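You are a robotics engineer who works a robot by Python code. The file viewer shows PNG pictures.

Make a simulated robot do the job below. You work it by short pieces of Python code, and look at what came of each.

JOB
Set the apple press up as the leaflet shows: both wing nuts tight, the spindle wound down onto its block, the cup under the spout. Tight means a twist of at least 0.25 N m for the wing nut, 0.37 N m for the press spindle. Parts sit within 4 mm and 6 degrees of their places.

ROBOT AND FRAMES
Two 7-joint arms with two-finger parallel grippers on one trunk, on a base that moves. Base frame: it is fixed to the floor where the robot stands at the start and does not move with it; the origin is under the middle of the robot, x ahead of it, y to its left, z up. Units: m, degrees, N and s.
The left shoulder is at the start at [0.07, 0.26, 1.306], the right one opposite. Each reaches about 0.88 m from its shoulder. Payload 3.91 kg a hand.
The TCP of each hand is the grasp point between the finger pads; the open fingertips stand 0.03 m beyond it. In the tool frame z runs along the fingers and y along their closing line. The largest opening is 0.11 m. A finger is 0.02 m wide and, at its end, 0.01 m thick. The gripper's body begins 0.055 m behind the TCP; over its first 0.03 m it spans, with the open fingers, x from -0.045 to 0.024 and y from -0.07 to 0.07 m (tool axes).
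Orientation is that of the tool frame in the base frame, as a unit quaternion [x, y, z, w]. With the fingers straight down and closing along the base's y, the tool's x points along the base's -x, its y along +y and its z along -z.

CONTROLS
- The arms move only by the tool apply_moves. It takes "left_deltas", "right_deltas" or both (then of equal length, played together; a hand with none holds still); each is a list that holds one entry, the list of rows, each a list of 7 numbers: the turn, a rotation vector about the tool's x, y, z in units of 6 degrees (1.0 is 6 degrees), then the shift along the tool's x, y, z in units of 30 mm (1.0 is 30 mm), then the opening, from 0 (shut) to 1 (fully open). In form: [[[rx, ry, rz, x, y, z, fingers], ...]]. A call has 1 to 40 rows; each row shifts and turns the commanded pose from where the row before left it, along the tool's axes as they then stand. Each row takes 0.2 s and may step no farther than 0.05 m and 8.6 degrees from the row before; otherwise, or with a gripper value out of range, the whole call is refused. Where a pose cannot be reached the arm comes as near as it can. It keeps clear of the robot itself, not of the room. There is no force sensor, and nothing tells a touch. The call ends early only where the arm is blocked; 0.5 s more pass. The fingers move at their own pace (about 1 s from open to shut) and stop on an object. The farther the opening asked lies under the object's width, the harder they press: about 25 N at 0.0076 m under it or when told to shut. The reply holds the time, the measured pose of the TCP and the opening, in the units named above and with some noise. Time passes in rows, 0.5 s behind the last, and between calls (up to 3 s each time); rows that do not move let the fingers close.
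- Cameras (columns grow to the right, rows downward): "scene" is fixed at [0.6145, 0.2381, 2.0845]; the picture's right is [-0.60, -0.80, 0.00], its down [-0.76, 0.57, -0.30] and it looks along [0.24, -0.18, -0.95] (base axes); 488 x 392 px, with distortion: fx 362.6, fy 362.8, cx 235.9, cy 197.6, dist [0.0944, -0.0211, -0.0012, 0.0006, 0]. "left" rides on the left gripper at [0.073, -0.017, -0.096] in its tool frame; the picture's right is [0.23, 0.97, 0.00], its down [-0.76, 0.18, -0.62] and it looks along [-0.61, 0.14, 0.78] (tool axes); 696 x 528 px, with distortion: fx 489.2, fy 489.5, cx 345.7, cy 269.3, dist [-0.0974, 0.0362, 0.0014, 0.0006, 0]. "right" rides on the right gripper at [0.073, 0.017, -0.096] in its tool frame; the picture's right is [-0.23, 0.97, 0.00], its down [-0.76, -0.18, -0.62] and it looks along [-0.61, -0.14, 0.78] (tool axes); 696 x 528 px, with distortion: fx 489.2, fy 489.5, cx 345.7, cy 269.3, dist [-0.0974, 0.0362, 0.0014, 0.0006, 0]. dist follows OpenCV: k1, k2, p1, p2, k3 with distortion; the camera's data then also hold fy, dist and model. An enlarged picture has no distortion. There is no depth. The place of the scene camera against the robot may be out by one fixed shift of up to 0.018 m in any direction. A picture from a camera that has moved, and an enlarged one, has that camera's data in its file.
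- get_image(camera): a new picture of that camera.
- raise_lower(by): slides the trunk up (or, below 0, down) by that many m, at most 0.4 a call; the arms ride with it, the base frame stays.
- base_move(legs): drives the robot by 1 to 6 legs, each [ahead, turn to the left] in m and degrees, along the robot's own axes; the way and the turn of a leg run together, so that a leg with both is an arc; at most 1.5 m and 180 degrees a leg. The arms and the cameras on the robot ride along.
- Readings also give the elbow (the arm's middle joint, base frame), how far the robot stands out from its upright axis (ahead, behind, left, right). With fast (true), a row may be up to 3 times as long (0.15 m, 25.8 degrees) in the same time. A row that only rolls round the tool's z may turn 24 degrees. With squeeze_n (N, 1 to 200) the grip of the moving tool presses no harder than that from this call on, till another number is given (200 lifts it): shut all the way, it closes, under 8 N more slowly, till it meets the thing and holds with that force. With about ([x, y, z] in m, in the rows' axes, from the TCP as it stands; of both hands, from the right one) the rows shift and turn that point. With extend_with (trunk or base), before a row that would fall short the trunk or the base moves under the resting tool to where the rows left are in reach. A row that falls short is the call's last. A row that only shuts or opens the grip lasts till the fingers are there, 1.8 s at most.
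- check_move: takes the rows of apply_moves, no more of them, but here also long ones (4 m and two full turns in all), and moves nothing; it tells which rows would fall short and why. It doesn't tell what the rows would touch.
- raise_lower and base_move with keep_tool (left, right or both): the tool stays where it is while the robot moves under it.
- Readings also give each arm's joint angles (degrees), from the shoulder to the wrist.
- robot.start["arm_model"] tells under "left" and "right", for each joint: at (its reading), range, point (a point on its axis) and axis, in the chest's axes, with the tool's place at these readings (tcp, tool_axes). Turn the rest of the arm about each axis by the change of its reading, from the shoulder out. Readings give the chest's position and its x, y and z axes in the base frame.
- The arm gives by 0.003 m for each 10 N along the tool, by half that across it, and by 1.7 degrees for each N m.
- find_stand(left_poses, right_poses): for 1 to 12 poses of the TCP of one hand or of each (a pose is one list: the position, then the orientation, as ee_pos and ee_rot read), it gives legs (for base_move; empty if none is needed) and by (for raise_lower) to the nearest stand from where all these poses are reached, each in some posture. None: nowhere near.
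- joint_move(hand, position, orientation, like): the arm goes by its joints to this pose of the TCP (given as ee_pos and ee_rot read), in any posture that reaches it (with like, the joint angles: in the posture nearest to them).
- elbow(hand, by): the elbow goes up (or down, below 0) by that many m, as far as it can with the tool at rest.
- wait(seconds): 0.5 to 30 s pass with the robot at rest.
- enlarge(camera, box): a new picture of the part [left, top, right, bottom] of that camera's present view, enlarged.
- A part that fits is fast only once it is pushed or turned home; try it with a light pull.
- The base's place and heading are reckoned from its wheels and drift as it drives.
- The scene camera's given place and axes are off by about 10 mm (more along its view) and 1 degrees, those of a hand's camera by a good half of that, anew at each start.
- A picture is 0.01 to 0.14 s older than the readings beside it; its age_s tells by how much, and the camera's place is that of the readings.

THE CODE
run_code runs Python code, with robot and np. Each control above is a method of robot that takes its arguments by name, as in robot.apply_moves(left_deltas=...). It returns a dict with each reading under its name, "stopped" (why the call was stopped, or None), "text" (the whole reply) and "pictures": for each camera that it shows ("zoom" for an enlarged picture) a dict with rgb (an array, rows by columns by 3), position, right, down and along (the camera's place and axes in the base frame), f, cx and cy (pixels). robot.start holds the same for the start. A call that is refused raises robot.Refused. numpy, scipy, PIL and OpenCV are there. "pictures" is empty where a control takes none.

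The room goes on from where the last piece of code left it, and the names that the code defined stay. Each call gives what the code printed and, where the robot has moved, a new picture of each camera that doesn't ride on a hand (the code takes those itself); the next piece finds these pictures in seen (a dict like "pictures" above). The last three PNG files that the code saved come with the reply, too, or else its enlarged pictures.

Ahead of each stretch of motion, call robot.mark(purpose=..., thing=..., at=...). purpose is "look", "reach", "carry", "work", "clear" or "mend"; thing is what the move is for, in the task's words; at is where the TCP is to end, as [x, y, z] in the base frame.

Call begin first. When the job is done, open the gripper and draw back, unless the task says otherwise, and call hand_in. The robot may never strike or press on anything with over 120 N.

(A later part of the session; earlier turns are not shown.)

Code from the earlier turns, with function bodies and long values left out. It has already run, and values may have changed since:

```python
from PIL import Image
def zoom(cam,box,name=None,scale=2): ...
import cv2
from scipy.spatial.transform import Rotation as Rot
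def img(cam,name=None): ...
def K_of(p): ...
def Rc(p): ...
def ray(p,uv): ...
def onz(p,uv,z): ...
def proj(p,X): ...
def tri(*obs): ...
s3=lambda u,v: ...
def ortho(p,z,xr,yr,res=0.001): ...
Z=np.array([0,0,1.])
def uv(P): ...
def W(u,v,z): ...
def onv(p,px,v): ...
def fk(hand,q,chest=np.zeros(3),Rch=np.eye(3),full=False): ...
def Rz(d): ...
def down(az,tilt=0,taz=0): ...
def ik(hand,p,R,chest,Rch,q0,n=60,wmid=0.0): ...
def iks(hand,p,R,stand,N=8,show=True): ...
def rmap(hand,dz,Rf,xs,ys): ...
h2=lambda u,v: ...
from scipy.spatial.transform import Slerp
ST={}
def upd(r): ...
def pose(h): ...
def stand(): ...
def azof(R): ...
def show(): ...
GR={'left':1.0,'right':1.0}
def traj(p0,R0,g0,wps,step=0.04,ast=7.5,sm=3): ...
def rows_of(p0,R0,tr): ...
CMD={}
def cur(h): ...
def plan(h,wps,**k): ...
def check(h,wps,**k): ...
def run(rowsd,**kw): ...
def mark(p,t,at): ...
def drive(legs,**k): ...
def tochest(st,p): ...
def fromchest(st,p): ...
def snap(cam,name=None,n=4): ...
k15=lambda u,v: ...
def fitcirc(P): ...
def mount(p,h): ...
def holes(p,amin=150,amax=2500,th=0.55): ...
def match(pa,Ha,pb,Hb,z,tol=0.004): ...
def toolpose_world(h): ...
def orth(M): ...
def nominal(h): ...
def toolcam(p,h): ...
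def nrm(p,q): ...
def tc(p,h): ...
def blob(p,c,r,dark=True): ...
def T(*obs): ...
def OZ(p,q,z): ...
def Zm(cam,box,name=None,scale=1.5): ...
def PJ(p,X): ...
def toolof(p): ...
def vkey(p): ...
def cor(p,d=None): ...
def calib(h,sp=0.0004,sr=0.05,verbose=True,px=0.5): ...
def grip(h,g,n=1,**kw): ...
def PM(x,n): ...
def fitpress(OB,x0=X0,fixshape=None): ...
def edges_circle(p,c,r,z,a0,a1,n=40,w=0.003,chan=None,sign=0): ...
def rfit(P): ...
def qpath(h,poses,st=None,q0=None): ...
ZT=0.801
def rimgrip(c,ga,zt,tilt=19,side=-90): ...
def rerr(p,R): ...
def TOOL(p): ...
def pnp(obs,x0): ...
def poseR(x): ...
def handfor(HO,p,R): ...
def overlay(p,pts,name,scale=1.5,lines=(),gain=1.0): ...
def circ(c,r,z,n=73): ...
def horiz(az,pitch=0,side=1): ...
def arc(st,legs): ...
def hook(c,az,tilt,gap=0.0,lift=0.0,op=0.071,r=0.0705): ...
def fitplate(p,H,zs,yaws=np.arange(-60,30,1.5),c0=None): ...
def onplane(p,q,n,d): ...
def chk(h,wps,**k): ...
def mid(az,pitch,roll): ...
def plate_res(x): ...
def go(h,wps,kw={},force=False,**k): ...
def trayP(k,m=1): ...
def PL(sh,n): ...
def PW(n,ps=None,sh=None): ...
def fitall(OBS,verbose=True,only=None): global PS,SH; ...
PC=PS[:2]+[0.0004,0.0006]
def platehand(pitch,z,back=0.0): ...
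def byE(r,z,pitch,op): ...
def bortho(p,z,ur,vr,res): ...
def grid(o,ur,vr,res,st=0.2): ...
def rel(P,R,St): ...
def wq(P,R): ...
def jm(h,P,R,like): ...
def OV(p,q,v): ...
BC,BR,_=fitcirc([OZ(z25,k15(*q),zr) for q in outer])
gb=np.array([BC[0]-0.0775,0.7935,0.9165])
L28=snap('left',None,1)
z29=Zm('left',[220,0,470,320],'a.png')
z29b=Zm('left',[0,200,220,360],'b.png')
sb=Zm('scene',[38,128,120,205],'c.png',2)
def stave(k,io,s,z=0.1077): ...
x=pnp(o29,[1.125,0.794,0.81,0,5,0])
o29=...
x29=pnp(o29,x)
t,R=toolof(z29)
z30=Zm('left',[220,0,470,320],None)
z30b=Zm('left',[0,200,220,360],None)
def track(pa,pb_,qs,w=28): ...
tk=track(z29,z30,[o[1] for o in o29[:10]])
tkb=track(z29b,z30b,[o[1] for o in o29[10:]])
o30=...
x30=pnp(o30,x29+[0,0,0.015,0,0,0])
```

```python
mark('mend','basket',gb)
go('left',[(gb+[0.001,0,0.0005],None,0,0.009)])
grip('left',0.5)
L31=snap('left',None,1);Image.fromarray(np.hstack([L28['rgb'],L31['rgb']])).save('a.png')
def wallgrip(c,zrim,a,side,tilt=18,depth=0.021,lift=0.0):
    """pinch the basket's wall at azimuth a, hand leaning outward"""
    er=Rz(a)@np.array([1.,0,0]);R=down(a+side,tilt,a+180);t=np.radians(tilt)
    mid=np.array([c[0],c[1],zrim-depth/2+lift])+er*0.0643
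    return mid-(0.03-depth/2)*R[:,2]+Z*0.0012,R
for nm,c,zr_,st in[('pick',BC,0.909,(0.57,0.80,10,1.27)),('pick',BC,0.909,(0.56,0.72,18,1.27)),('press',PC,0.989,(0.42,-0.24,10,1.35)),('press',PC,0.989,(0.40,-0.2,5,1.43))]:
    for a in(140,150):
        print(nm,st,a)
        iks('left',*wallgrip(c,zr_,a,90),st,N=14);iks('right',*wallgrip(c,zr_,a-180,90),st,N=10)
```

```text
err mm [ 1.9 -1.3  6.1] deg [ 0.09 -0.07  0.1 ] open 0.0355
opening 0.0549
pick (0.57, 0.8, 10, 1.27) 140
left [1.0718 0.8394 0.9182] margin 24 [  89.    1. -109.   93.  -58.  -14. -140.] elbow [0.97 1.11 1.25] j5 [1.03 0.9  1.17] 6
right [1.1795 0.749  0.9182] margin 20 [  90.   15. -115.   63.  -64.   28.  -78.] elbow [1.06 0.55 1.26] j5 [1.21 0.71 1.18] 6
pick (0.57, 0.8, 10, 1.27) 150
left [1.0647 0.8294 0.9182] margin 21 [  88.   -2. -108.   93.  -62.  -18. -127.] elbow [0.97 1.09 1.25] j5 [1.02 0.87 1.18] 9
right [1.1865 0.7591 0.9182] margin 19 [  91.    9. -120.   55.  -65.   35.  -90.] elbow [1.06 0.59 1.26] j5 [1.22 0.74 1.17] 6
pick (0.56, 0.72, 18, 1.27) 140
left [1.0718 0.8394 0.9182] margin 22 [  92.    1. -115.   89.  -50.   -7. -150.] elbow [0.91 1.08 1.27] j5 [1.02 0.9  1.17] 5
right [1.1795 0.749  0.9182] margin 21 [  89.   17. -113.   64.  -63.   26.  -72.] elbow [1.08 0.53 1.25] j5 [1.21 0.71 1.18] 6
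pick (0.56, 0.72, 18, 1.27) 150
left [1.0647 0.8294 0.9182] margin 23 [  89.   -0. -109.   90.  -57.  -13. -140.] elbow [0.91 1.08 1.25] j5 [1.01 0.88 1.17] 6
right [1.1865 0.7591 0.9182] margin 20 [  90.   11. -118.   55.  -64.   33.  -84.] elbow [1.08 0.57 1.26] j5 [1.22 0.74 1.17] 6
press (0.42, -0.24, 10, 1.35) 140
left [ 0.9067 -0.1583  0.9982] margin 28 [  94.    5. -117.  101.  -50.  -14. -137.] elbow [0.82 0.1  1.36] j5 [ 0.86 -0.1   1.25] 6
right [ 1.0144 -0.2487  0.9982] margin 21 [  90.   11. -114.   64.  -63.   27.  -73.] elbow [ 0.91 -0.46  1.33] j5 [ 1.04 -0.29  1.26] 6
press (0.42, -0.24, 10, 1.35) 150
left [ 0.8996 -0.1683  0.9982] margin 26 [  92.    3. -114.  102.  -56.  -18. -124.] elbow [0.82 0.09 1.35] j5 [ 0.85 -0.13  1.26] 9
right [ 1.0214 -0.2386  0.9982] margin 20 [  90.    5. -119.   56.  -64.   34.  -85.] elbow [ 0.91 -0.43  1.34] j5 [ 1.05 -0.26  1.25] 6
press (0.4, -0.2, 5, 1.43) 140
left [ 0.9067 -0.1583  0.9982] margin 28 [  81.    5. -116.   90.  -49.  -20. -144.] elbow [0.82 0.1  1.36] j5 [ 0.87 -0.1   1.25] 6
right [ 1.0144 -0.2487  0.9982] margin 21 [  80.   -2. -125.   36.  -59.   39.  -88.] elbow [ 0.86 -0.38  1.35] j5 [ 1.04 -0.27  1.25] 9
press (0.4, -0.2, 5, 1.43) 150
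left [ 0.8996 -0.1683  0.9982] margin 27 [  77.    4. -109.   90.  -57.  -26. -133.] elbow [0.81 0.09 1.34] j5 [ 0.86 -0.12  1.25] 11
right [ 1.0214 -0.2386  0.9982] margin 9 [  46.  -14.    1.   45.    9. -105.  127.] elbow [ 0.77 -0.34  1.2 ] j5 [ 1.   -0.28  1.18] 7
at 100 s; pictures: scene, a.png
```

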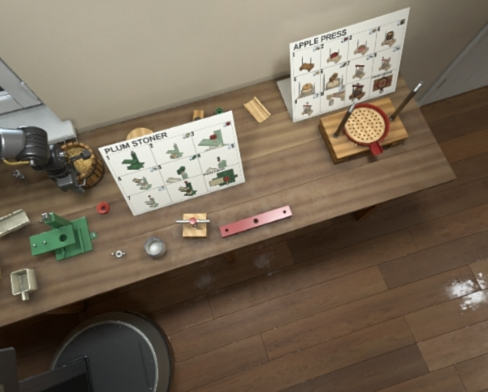

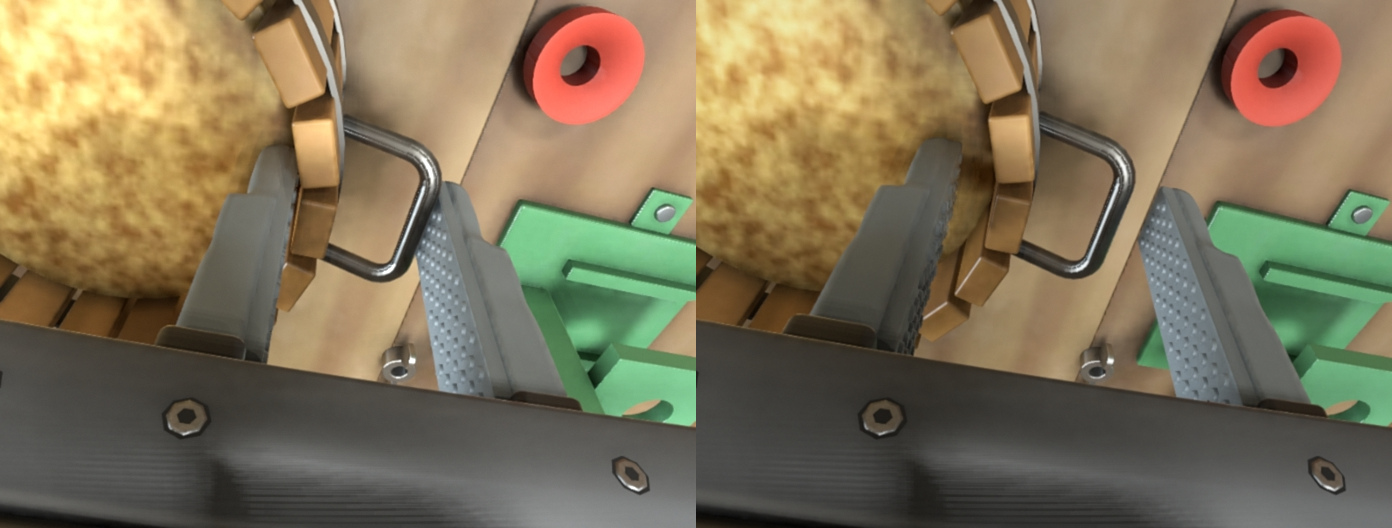

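```python
def traj2(W2,step=0.04,ast=7.5,sm=3):
    hs=list(W2);ks={h:[cur(h)+(GR[h],)] for h in hs};T_=[0.]
    for i in range(len(W2[hs[0]])):
        d=1e-3
        for h in hs:
            w=W2[h][i];k=ks[h][-1];p=k[0] if w[0] is None else np.array(w[0],float);R=k[1] if w[1] is None else w[1];g=k[2] if w[2] is None else w[2]
            d=max(d,np.linalg.norm(p-k[0])/(w[3] if len(w)>3 else step),np.degrees(Rot.from_matrix(k[1].T@R).magnitude())/ast);ks[h].append((p,R,g))
        T_.append(T_[-1]+d)
    n=int(np.ceil(T_[-1]-1e-6));ts=np.linspace(0,T_[-1],n+1);out={}
    for h in hs:
        P=np.array([np.interp(ts,T_,[k[0][i] for k in ks[h]]) for i in range(3)]).T;G=np.interp(ts,T_,[k[2] for k in ks[h]]);Rs=Slerp(T_,Rot.from_matrix([k[1] for k in ks[h]]))(ts);o=[]
        for i in range(1,n+sm):
            idx=np.clip(np.arange(i-sm+1,i+1),0,n);o.append((P[idx].mean(0),Rs[idx].mean().as_matrix(),float(G[idx].mean())))
        out[h]=o
    return out
def chk2(W2,**k):
    tr=traj2(W2,**k);rows={h:rows_of(*cur(h),tr[h]) for h in tr}
    return len(rows[h0(W2)]),robot.check_move(**{h+'_deltas':[v[:40]] for h,v in rows.items()})['text']
h0=lambda d:list(d)[0]
def go2(W2,kw={},force=False,**k):
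    t=chk2(W2,**k)[1]
    if not force and 'every row is in reach' not in t: raise RuntimeError('not moved: '+t)
    tr=traj2(W2,**k);r=run({h:rows_of(*cur(h),tr[h]) for h in tr},**kw)
    for h in tr:
        p,R=pose(h);er=p-tr[h][-1][0];print(h,'err mm',(er*1e3).round(1),'deg',np.degrees(Rot.from_matrix(R@tr[h][-1][1].T).as_rotvec()).round(2),'open',ST[h+'_opening'])
        if not r['stopped'] and np.linalg.norm(er)<0.012: CMD[h]=tr[h][-1][:2]
        else: CMD.pop(h,None);print(r['text'][:300])
    return r
s=stand();S3=(0.57,0.79,10,1.307);AL=145
def both(c,zr_,lift=0,tilt=18,spread=0):
    e=Rz(AL)@np.array([spread,0,0]);l=wallgrip(c,zr_,AL,90,tilt,lift=lift);r=wallgrip(c,zr_,AL-180,90,tilt,lift=lift);return (l[0]+e,l[1]),(r[0]-e,r[1])
p0,R0_=cur('left')
for tilt in(15,18,22,26):
    hi=[rel(*x,S3) for x in both(BC,0.909,0.21,tilt,0.03)];lo=[rel(*x,S3) for x in both(BC,0.909,0,tilt)];up=[rel(*x,S3) for x in both(BC,0.909,0.08,tilt)]
    W2={'left':[(p0+[0,0,0.07],None,0.5),((0.93,0.76,1.13),down(-110,8,-130),0.5),hi[0]+(0.4,),up[0]+(0.3,),lo[0]+(0.3,)],'right':[(None,None,0.9),(rel((1.1,0.62,1.17),down(0),S3)[0],down(25,5,0),0.6),hi[1]+(0.4,),up[1]+(0.3,),lo[1]+(0.3,)]}
    print(tilt,chk2(W2,ast=8.4))
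```

```text
15 (32, 'left hand would fall short: row 21, 22, 23, 24, 25, 26, 27, 28, 29, 30, 31, 32 (row 21: joint 1, 2 at its end (1 is at the shoulder); short by 0.027 m and 5.0 degrees; another posture of the arm reaches the last pose; with extend_with the robot looks for a place from which the rows are in reach)')
18 (32, 'left hand would fall short: row 16, 21, 22, 23, 24, 25, 26, 27, 28, 29, 30, 31, 32 (row 16: joint 2, 4 at its end (1 is at the shoulder); short by 0.01 m and 2.0 degrees; another posture of the arm reaches the last pose; with extend_with the robot looks for a place from which the rows are in reach)')
22 (32, 'left hand would fall short: row 16, 23, 24, 25, 26, 27, 28, 29, 30, 31, 32 (row 16: joint 2, 4 at its end (1 is at the shoulder); short by 0.039 m and 8.0 degrees; another posture of the arm reaches the last pose; with extend_with the robot looks for a place from which the rows are in reach)')
26 (32, 'left hand would fall short: row 15, 16, 23, 24, 25, 26, 27, 28, 29, 30, 31, 32 (row 15: joint 2, 4 at its end (1 is at the shoulder); short by 0.017 m and 3.0 degrees; another posture of the arm reaches the last pose; with extend_with the robot looks for a place from which the rows are in reach)')
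at 100 s; pictures: scene
```

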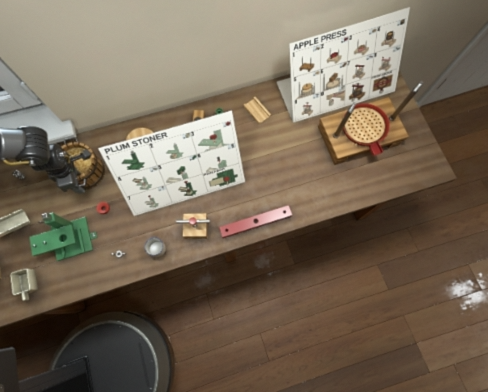

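```python
for tilt in(18,22):
  for zz in(0.99,1.03):
    hi=[rel(*x,S3) for x in both(BC,0.909,0.21,tilt,0.03)];lo=[rel(*x,S3) for x in both(BC,0.909,0,tilt)];up=[rel(*x,S3) for x in both(BC,0.909,0.08,tilt)]
    pr,Rr=cur('right');sr=Slerp([0,1],Rot.from_matrix([Rr,hi[1][1]]));f=lambda t:(pr+(hi[1][0]-pr)*t,sr(t).as_matrix(),1-0.6*t)
    W2={'left':[(p0+[0,0,0.06],None,0.5),((0.88,0.78,zz),down(-100,5,-90),0.5),((0.66,0.60,zz),down(-150,15,-100),0.5),hi[0]+(0.4,),up[0]+(0.3,),lo[0]+(0.3,)],'right':[f(0.05),f(0.3),f(0.7),hi[1]+(0.4,),up[1]+(0.3,),lo[1]+(0.3,)]}
    print(tilt,zz,chk2(W2,ast=8.4),azof(hi[0][1]),hi[0][0])
```

```text
18 0.99 (29, 'every row is in reach') 135.44999999999996 [0.3845 0.5799 1.1282]
18 1.03 (30, 'left hand would fall short: row 16, 17, 18, 19, 20, 21, 22, 23, 24, 25, 26, 27, 28, 29, 30 (row 16: joint 1, 2 at its end (1 is at the shoulder); short by 0.017 m and 4.0 degrees; another posture of the arm reaches the last pose; with extend_with the robot looks for a place from which the rows are in reach)') 135.44999999999996 [0.3845 0.5799 1.1282]
22 0.99 (29, 'every row is in reach') 135.44999999999996 [0.3854 0.5808 1.1278]
22 1.03 (30, 'left hand would fall short: row 16, 17, 18, 19, 20, 21, 22, 23, 24, 25, 26, 27, 28, 29, 30 (row 16: joint 1, 2 at its end (1 is at the shoulder); short by 0.017 m and 4.0 degrees; another posture of the arm reaches the last pose; with extend_with the robot looks for a place from which the rows are in reach)') 135.44999999999996 [0.3854 0.5808 1.1278]
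at 100 s; pictures: scene
```

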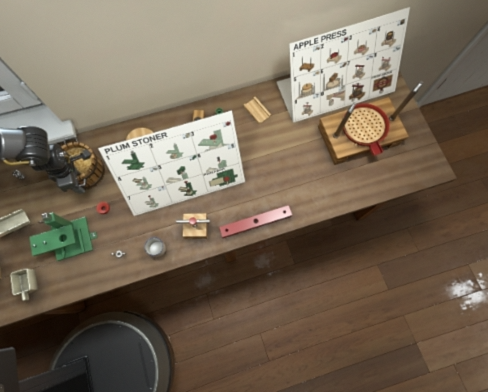

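```python
hb=both(BC-[0.04,0],0.909,0.21,18,0.015);hi=[rel(*x,S3) for x in hb];lo=[rel(*x,S3) for x in both(BC,0.909,0,18)]
pr,Rr=cur('right');sr=Slerp([0,1],Rot.from_matrix([Rr,hi[1][1]]));f=lambda t:(pr+(hi[1][0]-pr)*t,sr(t).as_matrix(),1-0.3*t)
W2={'left':[(p0+[0,0,0.06],None,0.5),((0.88,0.78,0.99),down(-100,5,-90),0.55),((0.66,0.60,0.99),down(-150,15,-100),0.65),hi[0]+(0.7,)],'right':[f(0.05),f(0.3),f(0.7),hi[1]+(0.7,)]}
print(chk2({'left':W2['left']+[lo[0]+(0.3,)],'right':W2['right']+[lo[1]+(0.3,)]},ast=8.4),arc(s,[(0.332,63.5),(0,36)]))
mark('mend','basket',hb[0][0])
go2(W2,ast=8.4);show()
```

```text
(30, 'every row is in reach') (np.float64(0.5701146895261823), np.float64(0.7902536139908286), np.float64(9.950000000000097), 1.3062)
left err mm [ 1.  -0.3  1. ] deg [ 0.11  0.03 -0.09] open 0.0769
right err mm [ 0.3  1.5 -0.9] deg [-0.13  0.05  0.23] open 0.077
left [0.3816 0.6084 1.1292] az 135.36 z [-0.2177 -0.218  -0.9514] open 0.0769 [109.2, 5.1, -97.5, 114.9, -69.2, -1.5, -113.8] elbow [0.67 0.63 1.43]
right [0.2611 0.4886 1.1273] az -44.32 z [ 0.215   0.219  -0.9517] open 0.077 [109.5, 17.3, -113.6, 77.9, -71.1, 39.0, -73.0] elbow [0.06 0.63 1.42]
stand [  0.4021   1.057  -89.55     1.3065] t 106.8 stopped None
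at 107 s; pictures: scene
```

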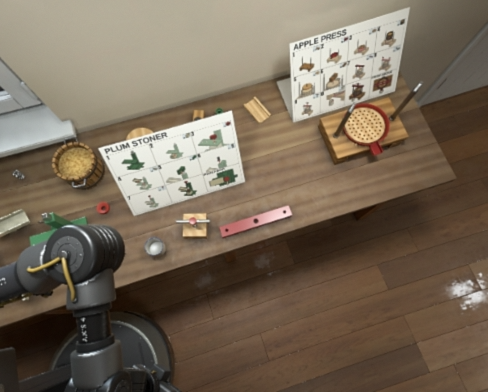

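```python
drive([[0.335,63.5],[0,36]])
L32=snap('left','a.png',1);R5=snap('right','b.png',1)
```

```text
left [1.0152 0.8393 1.129 ] az -125.59 z [ 0.2494 -0.1788 -0.9518] open 0.0769 [109.1, 5.2, -97.5, 115.0, -69.3, -1.6, -113.8] elbow [0.95 1.12 1.43]
right [1.1514 0.7382 1.1291] az 54.52 z [-0.2495  0.1786 -0.9518] open 0.077 [109.5, 17.2, -113.6, 77.8, -71.2, 39.0, -73.1] elbow [1.04 0.52 1.42]
stand [0.5707 0.791  9.25   1.307 ] t 111.9 stopped None
at 112 s; pictures: scene, a.png, b.png
```

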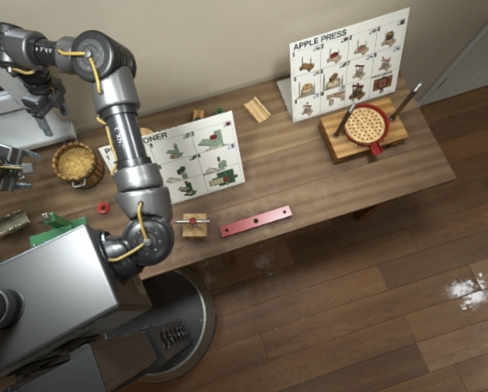

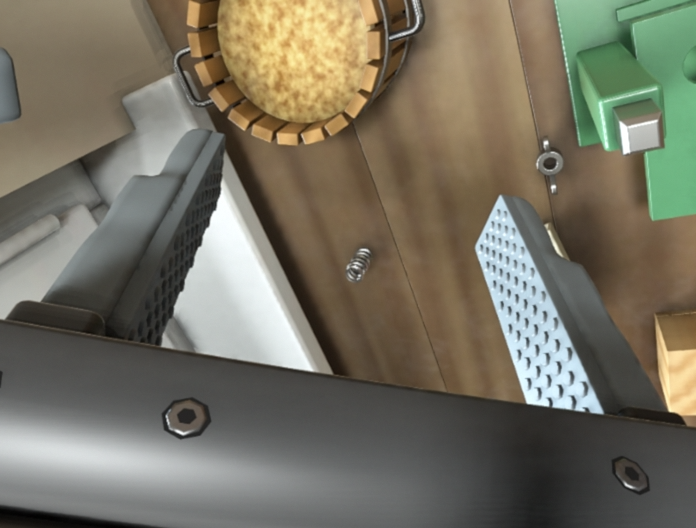

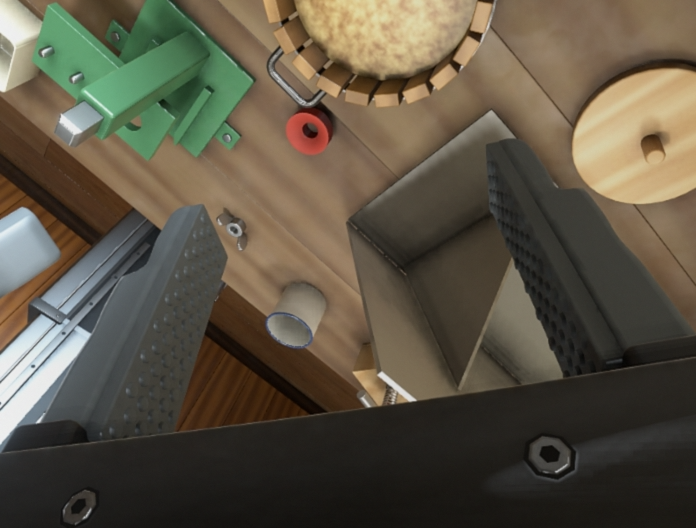

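```python
z32=Zm('left',[160,0,440,170],'a.png');zr5=Zm('right',[250,0,510,160],'b.png')
print('sill corner',[OZ(L32,(170,78),z) for z in(0.84,0.87,0.9)],[OZ(L32,(330,372),z) for z in(0.84,0.87,0.9)],[OZ(sb,h2(455,70),z) for z in(0.84,0.87,0.9)])
```

```text
sill corner [array([1.2753, 0.7741, 0.84  ]), array([1.2513, 0.7755, 0.87  ]), array([1.2273, 0.7769, 0.9   ])] [array([1.2588, 1.1304, 0.84  ]), array([1.2361, 1.1039, 0.87  ]), array([1.2134, 1.0774, 0.9   ])] [array([1.2577, 0.8184, 0.84  ]), array([1.239 , 0.8088, 0.87  ]), array([1.2203, 0.7993, 0.9   ])]
at 112 s; pictures: a.png, b.png
```

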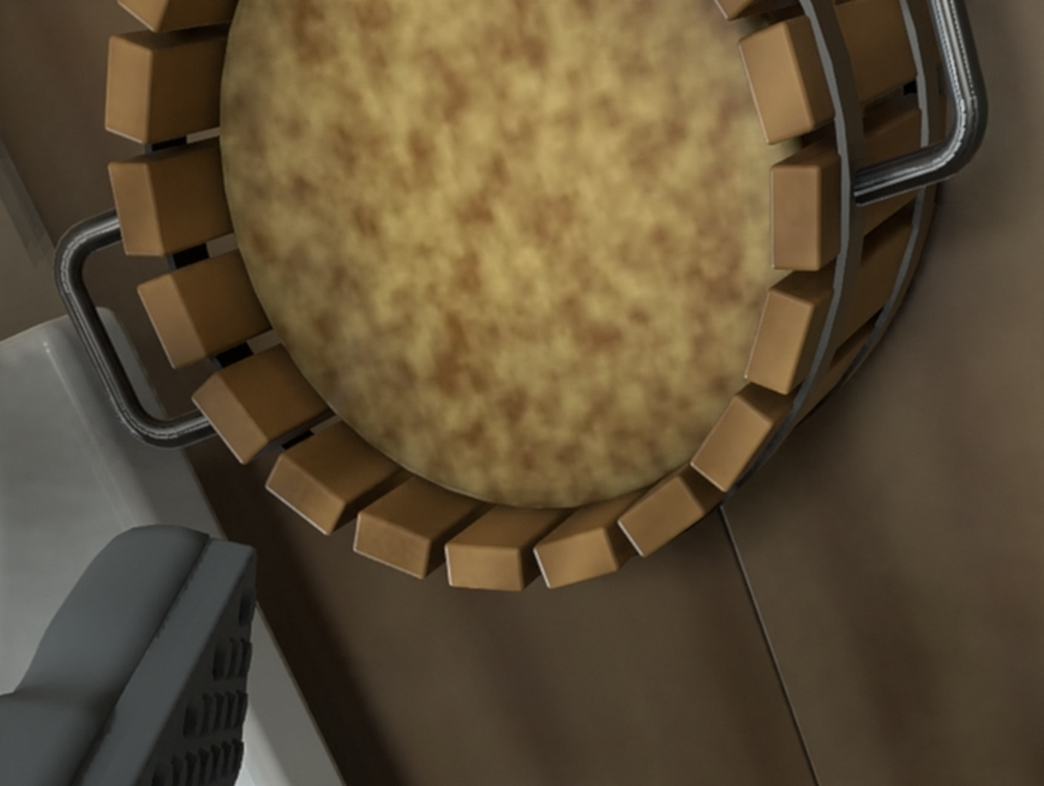

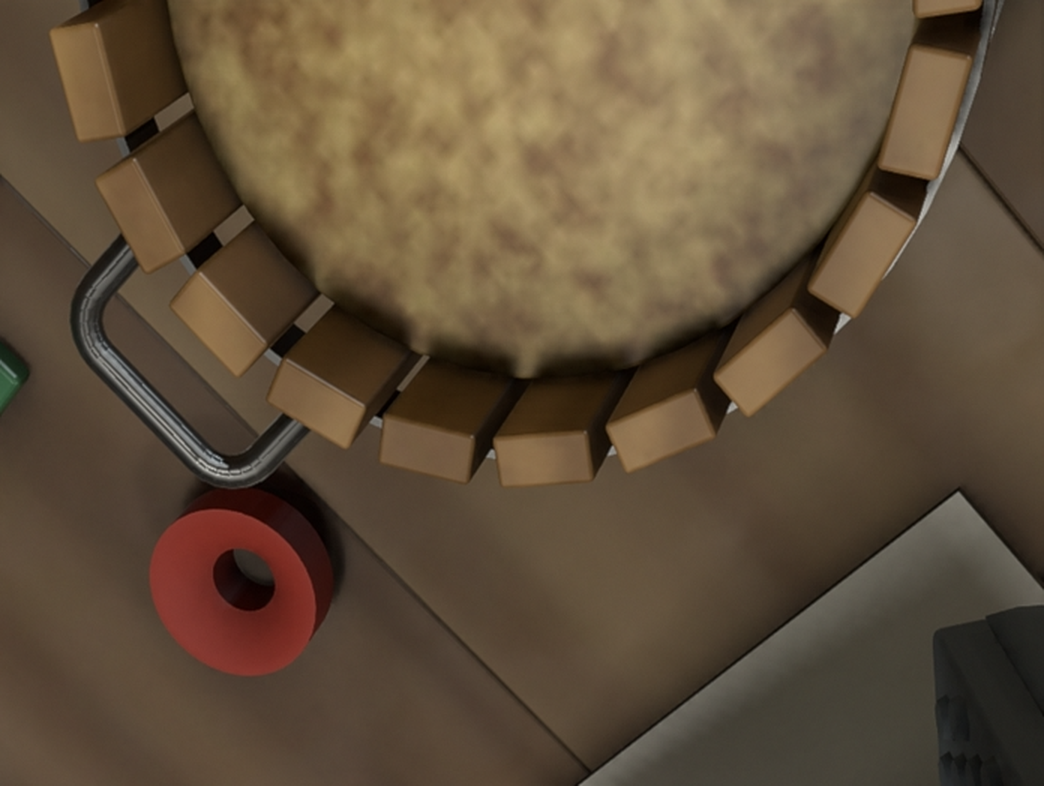

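```python
def so(p,L): return [(p,k15(*q),stave(k,'o',s_)) for k,qm,qp in L for q,s_ in((qm,-1),(qp,1))]
oL=so(z32,[(0,(783,23),(815,125)),(1,(820,166),(819,270)),(2,(815,303),(786,394)),(3,(775,420),(727,492)),(4,(704,511),(643,556)),(5,(620,568),(549,588)),(6,(521,590),(450,586)),(7,(422,578),(355,549)),(8,(330,534),(266,485)),(9,(244,464),(193,399)),(10,(174,368),(138,287)),(11,(127,254),(108,164)),(12,(106,130),(110,38))])
oR=so(zr5,[(0,(237,376),(171,305)),(1,(147,273),(97,181)),(2,(79,140),(51,31)),(-1,(347,448),(267,400)),(-2,(467,483),(380,462)),(-3,(593,480),(502,486)),(-4,(716,437),(627,472)),(-5,(827,349),(748,416)),(-6,(917,221),(854,317)),(-7,(971,56),(934,180))])
xl=pnp(oL,[1.125,0.794,0.801,0,0,0]);xr=pnp(oR,[1.125,0.794,0.801,0,0,0])
for o in(oL,oR): print(fitcirc([OZ(p,q,0.9087) for p,q,P in o]))
print('seam',OZ(z32,k15(722,510),ZT),OZ(z32,k15(817,783),ZT),OZ(zr5,k15(965,155),ZT),OZ(R5,(690,268),ZT),'seam2',OZ(L32,(510,5),ZT),OZ(zr5,k15(590,770),ZT),OZ(zr5,k15(2,178),ZT))
```

```text
[ 1.1259  0.7864  0.8027 -0.0594 -0.1459 -1.626 ] rms px 0.76
[ 1.1253  0.7854  0.8001 -0.4185 -0.4013 -1.6958] rms px 0.42
(array([1.1264, 0.7864]), np.float64(0.06941225390836289), np.float64(0.00017692586933934783))
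(array([1.1248, 0.7859]), np.float64(0.06846425541599419), np.float64(8.732967271725143e-05))
seam [1.1398 0.8711 0.801 ] [1.1408 0.9478 0.801 ] [1.1381 0.7089 0.801 ] [1.1403 0.4211 0.801 ] seam2 [0.9877 0.8203 0.801 ] [0.9868 0.6602 0.801 ] [0.9887 0.8498 0.801 ]
at 112 s; pictures: none, as the robot has not moved
```

```python
BC=np.array([1.1256,0.786]);BY=-1.65;AL=180+BY-36;ZR=0.9087
def wallgrip(c,zrim,a,side,tilt=12,depth=0.0235,lift=0.0):
    er=Rz(a)@np.array([1.,0,0]);R=down(a+side,tilt,a+180)
    mid=np.array([c[0],c[1],zrim-depth/2+lift])+er*0.0645
    return mid-(0.03-depth/2)*R[:,2],R
for tilt in(4,6,8,10,12):
    up=both(BC,ZR,0.05,tilt);lo=both(BC,ZR,0,tilt);hi=both(BC,ZR,0.1,tilt)
    print(tilt,chk2({'left':[up[0]+(0.3,),lo[0]+(0.3,),hi[0]+(0.1,)],'right':[up[1]+(0.3,),lo[1]+(0.3,),hi[1]+(0.1,)]}))
```

```text
4 (11, 'every row is in reach')
6 (11, 'every row is in reach')
8 (11, 'every row is in reach')
10 (11, 'every row is in reach')
12 (11, 'every row is in reach')
at 112 s; pictures: scene
```

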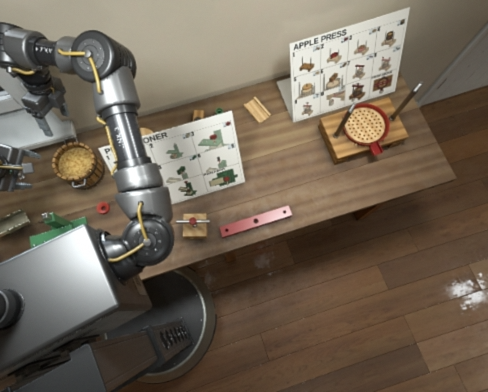

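```python
TILT=13
up=both(BC,ZR,0.045,TILT,0.004);mid_=both(BC-[0.01,0],ZR,0.12,16,0.01)
mark('reach','basket',both(BC,ZR,0,TILT)[0][0])
go2({'left':[mid_[0]+(0.45,),up[0]+(0.3,)],'right':[mid_[1]+(0.45,),up[1]+(0.3,)]},step=0.035);show()
L33=snap('left',None,1);R6=snap('right',None,1);Image.fromarray(np.hstack([L33['rgb'],R6['rgb']])).save('a.png')
sb=Zm('scene',[0,70,150,220],'b.png',2)
```

```text
left err mm [-0.7  0.9  1. ] deg [-0.17 -0.07 -0.09] open 0.033
right err mm [-0.4  1.3 -0.7] deg [-0.01 -0.07  0.03] open 0.0331
left [1.0675 0.8312 0.9607] az -127.74 z [ 0.1791 -0.1405 -0.9738] open 0.033 [90.7, -1.0, -110.2, 91.5, -60.4, -9.1, -135.5] elbow [0.97 1.08 1.3 ]
right [1.1827 0.7429 0.959 ] az 52.38 z [-0.1769  0.1371 -0.9746] open 0.0331 [92.7, 11.5, -120.0, 64.7, -60.7, 27.2, -76.0] elbow [1.06 0.56 1.31]
stand [0.5706 0.791  9.25   1.3076] t 115.0 stopped None
at 115 s; pictures: scene, a.png, b.png
```

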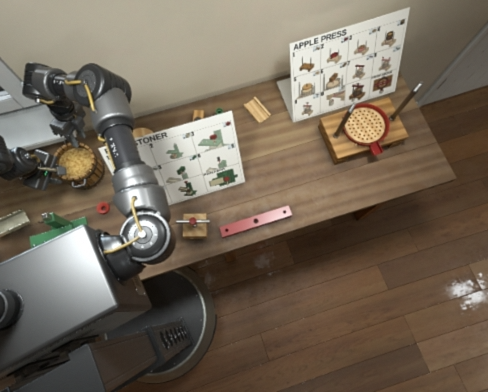

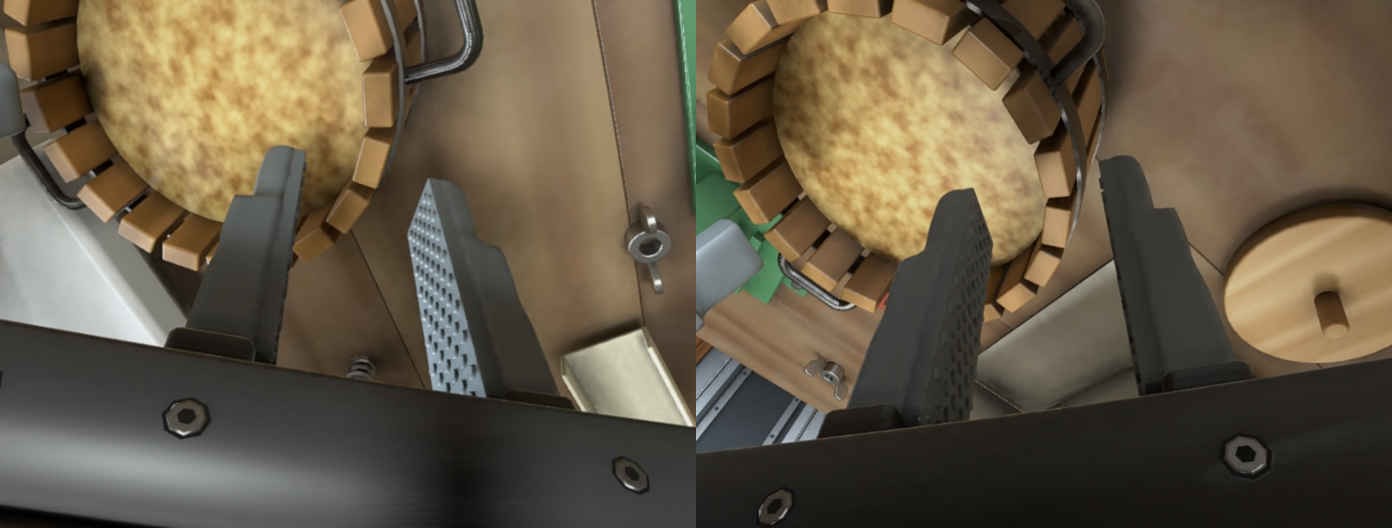

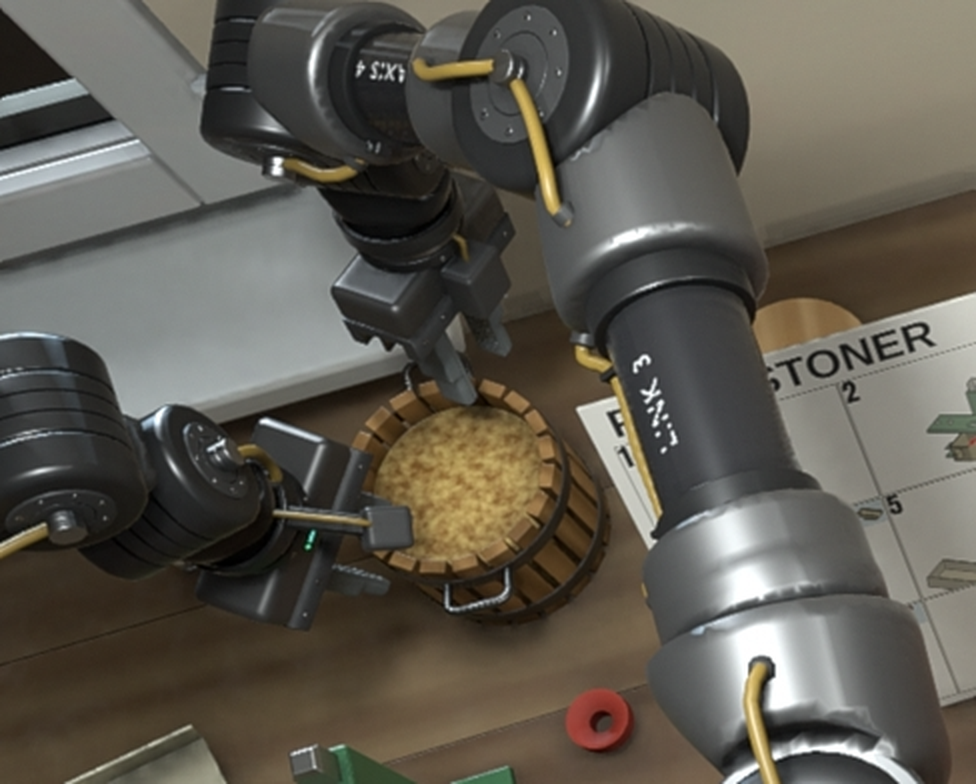

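```python
z33=Zm('left',[230,0,490,280],None);zr6=Zm('right',[220,0,480,320],None)
pts=[Rz(BY)@stave(k,io,s_)+[BC[0],BC[1],ZT] for k in range(20) for io in'io' for s_ in(-1,1)]
overlay(z33,pts,'a.png');overlay(zr6,pts,'b.png')
```

```text
at 115 s; pictures: a.png, b.png
```

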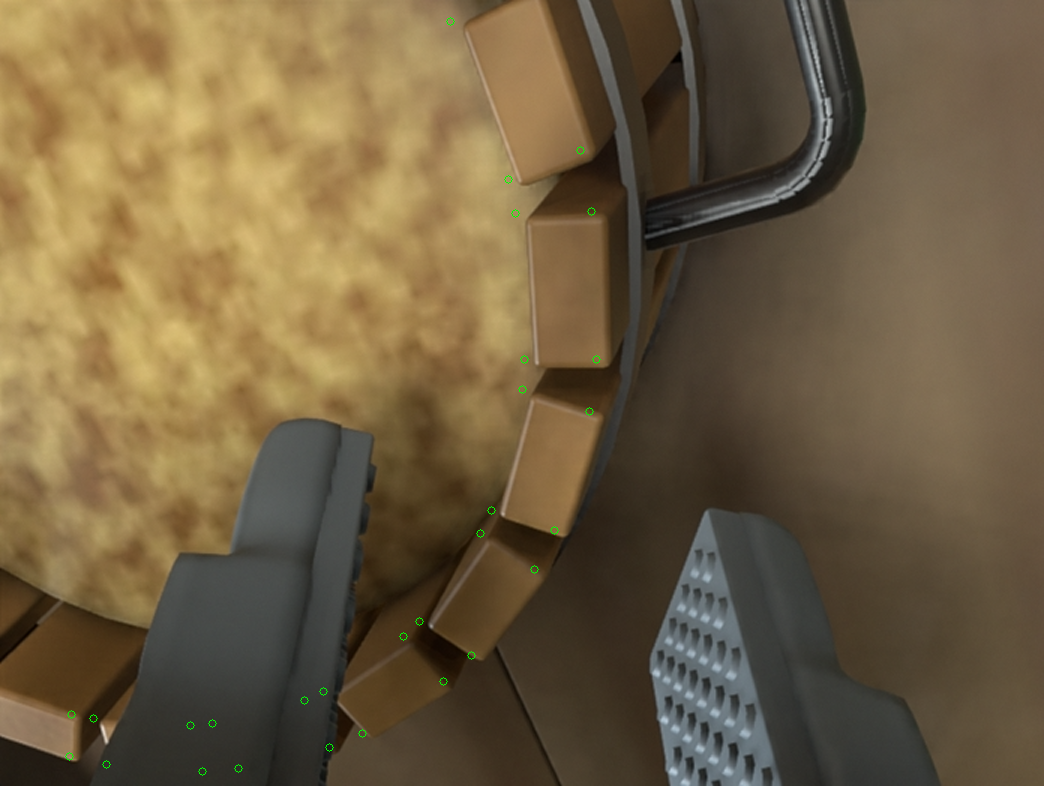

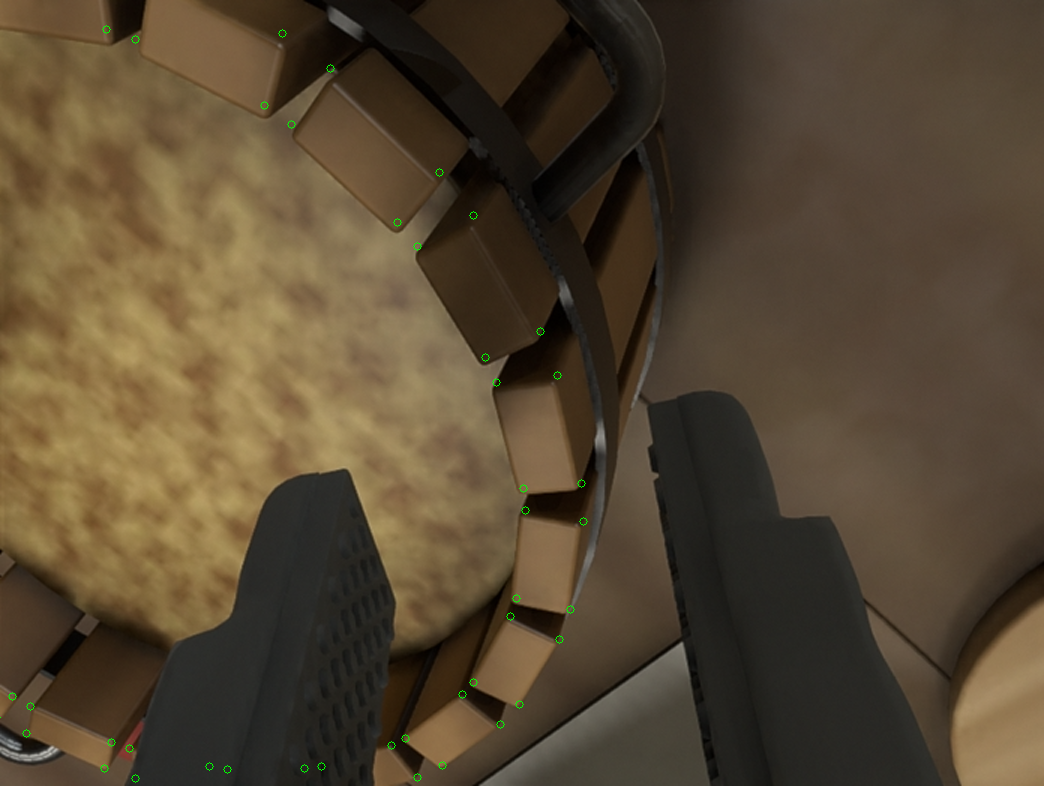

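```python
TILT=11;lo=both(BC+[-0.0005,0.0003],ZR,0,TILT,0.0005)
go2({'left':[lo[0]+(0.27,0.015)],'right':[lo[1]+(0.27,0.015)]})
r=run({'left':[[0]*7],'right':[[0]*7]});print(ST['left_opening'],ST['right_opening'])
L34=snap('left',None,1);R7=snap('right',None,1)
mark('carry','basket',(0.91,-0.16,0.997))
go2({'left':[(lo[0][0]+[0,0,0.028],None,0,0.009)],'right':[(lo[1][0]+[0,0,0.028],None,0,0.009)]})
L35=snap('left',None,1);R8=snap('right',None,1)
Image.fromarray(np.vstack([np.hstack([L34['rgb'],R7['rgb']]),np.hstack([L35['rgb'],R8['rgb']])])).save('a.png')
```

```text
left err mm [-1.2  1.5  1.3] deg [-0.31 -0.18 -0.16] open 0.0304
right err mm [ 1.2  1.7 -1.5] deg [-0.27  0.01  0.1 ] open 0.0305
0.0145 0.0144
left err mm [ 0.9  1.9 -3.3] deg [0.48 0.87 0.28] open 0.0145
right err mm [-1.1  3.4 -5. ] deg [-0.72 -0.51  0.58] open 0.0136
at 119 s; pictures: scene, a.png
```

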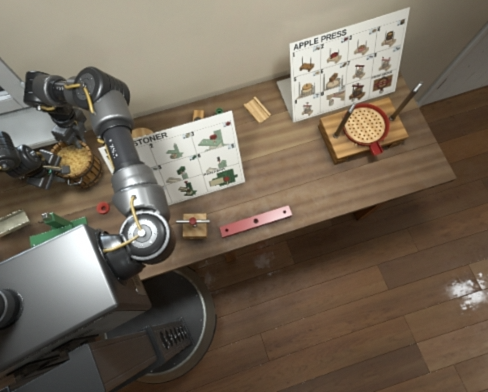

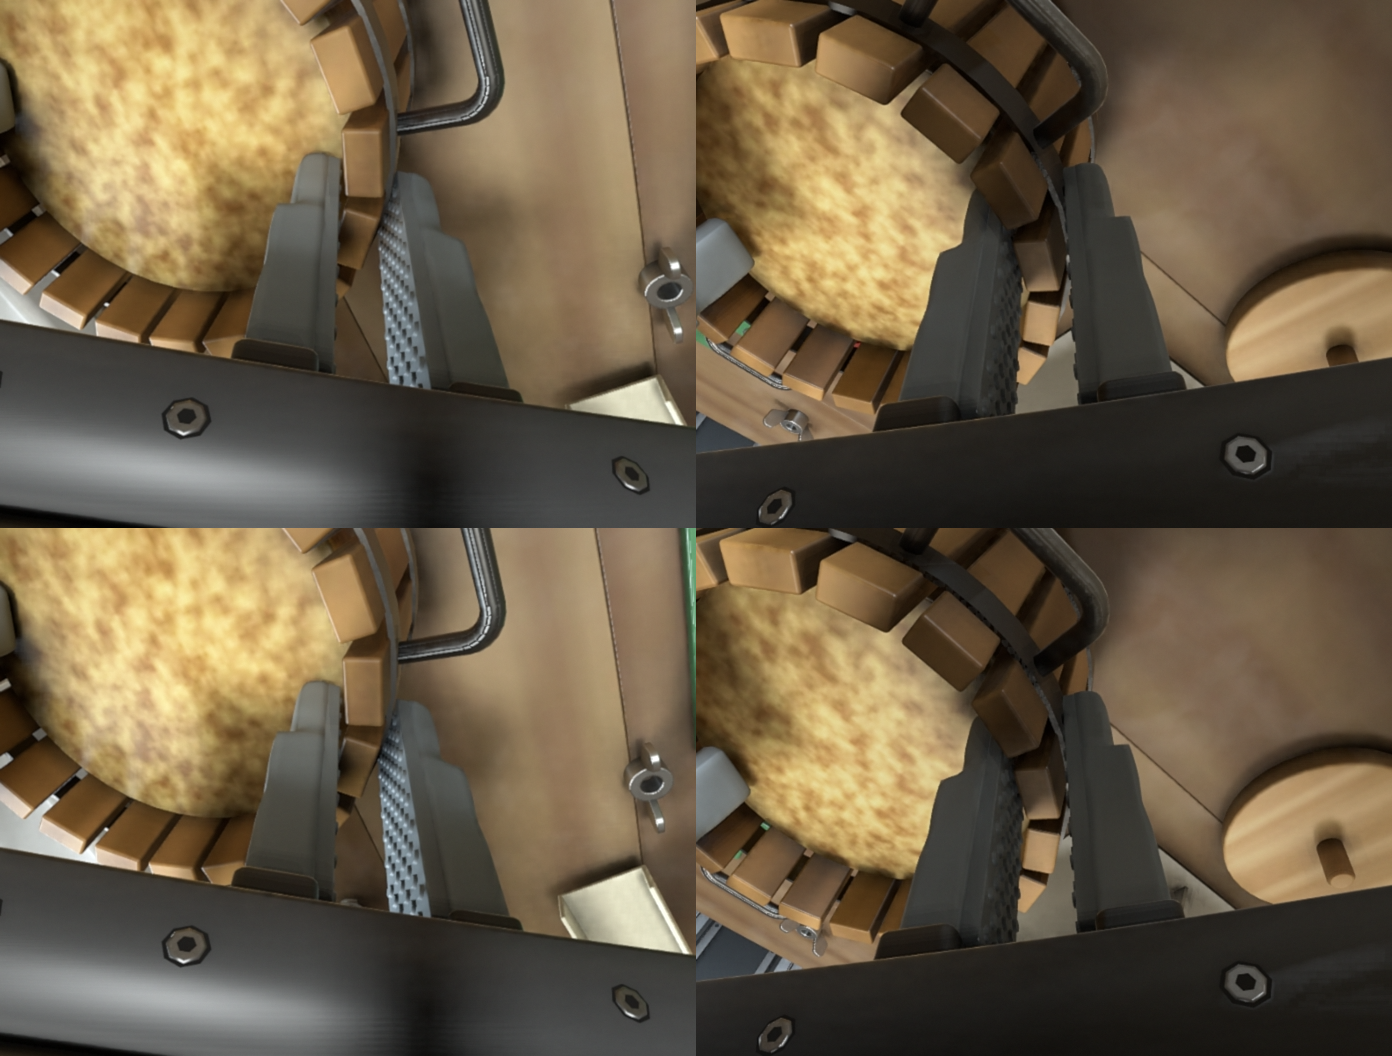

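```python
za=Zm('left',[230,0,490,280],None);zb=Zm('right',[220,0,480,320],None)
go2({'left':[(lo[0][0]+[0,0,0.10],None,0,0.02)],'right':[(lo[1][0]+[0,0,0.10],None,0,0.02)]})
def lift(by,**k):
    r=upd(robot.raise_lower(by=float(by),**k));CMD.clear();show();return r
keep={h:CMD[h] for h in CMD};z0=ST['chest position'][2]
lift(0.105)
za2=Zm('left',[230,0,490,280],None);zb2=Zm('right',[220,0,480,320],None)
Image.fromarray(np.vstack([np.hstack([za['rgb'],zb['rgb']]),np.hstack([za2['rgb'],zb2['rgb']])])).save('a.png')
```

```text
left err mm [ 2.1  1.2 -3.8] deg [0.55 0.78 0.29] open 0.0145
right err mm [-0.7  1.9 -5.3] deg [-0.82 -0.57  0.47] open 0.0136
left [1.074  0.8286 1.1161] az -127.36 z [ 0.1395 -0.108  -0.9843] open 0.0145 [96.3, -2.2, -107.3, 90.9, -65.3, -1.3, -133.3] elbow [0.97 1.07 1.45]
right [1.1797 0.7459 1.1135] az 52.93 z [-0.145   0.1015 -0.9842] open 0.0136 [98.3, 12.6, -118.1, 71.4, -64.4, 25.6, -72.5] elbow [1.06 0.55 1.45]
stand [0.5706 0.791  9.25   1.4148] t 122.6 stopped None
at 123 s; pictures: scene, a.png
```

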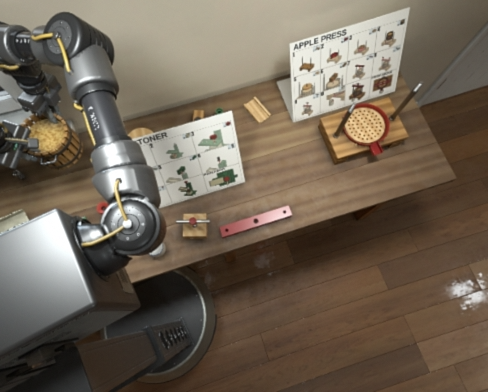

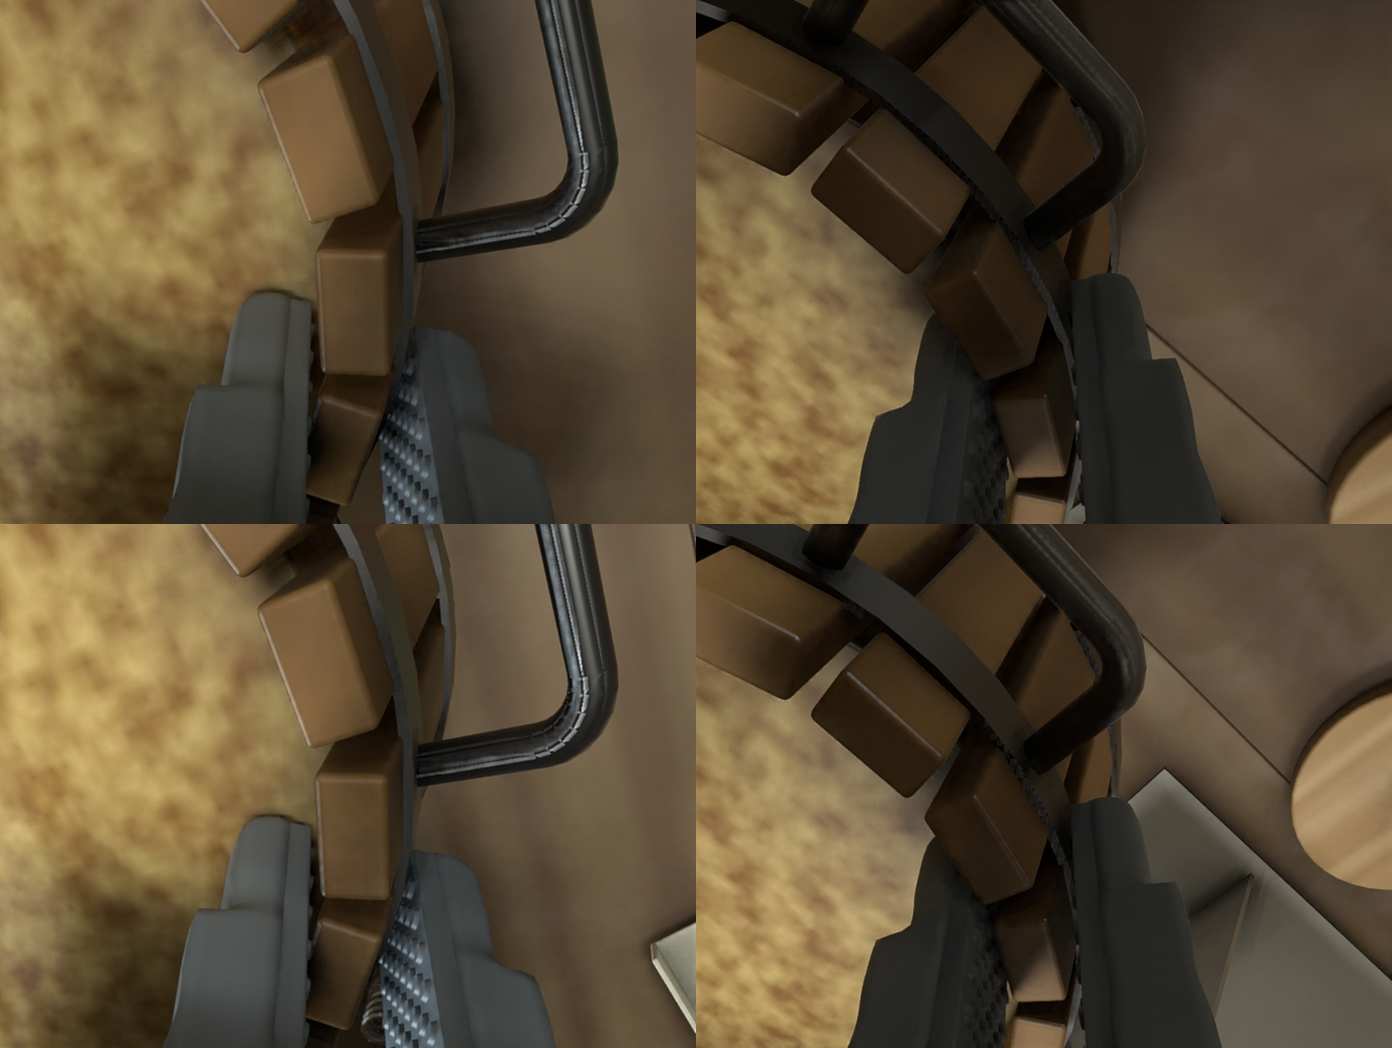

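```python
s=stand();BCH=tochest(s,(BC[0],BC[1],0));legs=[(-0.30,0),(0,-103),(0.975,0),(0,104)]
e_=arc(s,legs);print(e_,fromchest(e_,BCH))
drive(legs)
L36=snap('left',None,1);R9=snap('right',None,1);Image.fromarray(np.hstack([L36['rgb'],R9['rgb']])).save('a.png')
ss=Zm('scene',[310,75,440,200],'b.png',2)
```

```text
(np.float64(0.21072012183946603), np.float64(-0.23018225604518686), np.float64(10.250000000000057), 1.4148) [ 0.7657 -0.2254  0.    ]
left [ 0.7409 -0.1535  1.1173] az -125.89 z [ 0.1429 -0.1023 -0.9844] open 0.0145 [96.4, -2.2, -107.2, 91.0, -65.4, -1.4, -133.1] elbow [0.64 0.09 1.45]
right [ 0.85   -0.2337  1.1152] az 54.28 z [-0.1491  0.1002 -0.9837] open 0.0136 [98.3, 12.6, -118.1, 71.3, -64.5, 25.7, -72.6] elbow [ 0.73 -0.43  1.45]
stand [ 0.2378 -0.2044 10.65    1.4152] t 138.5 stopped None
at 139 s; pictures: scene, a.png, b.png
```

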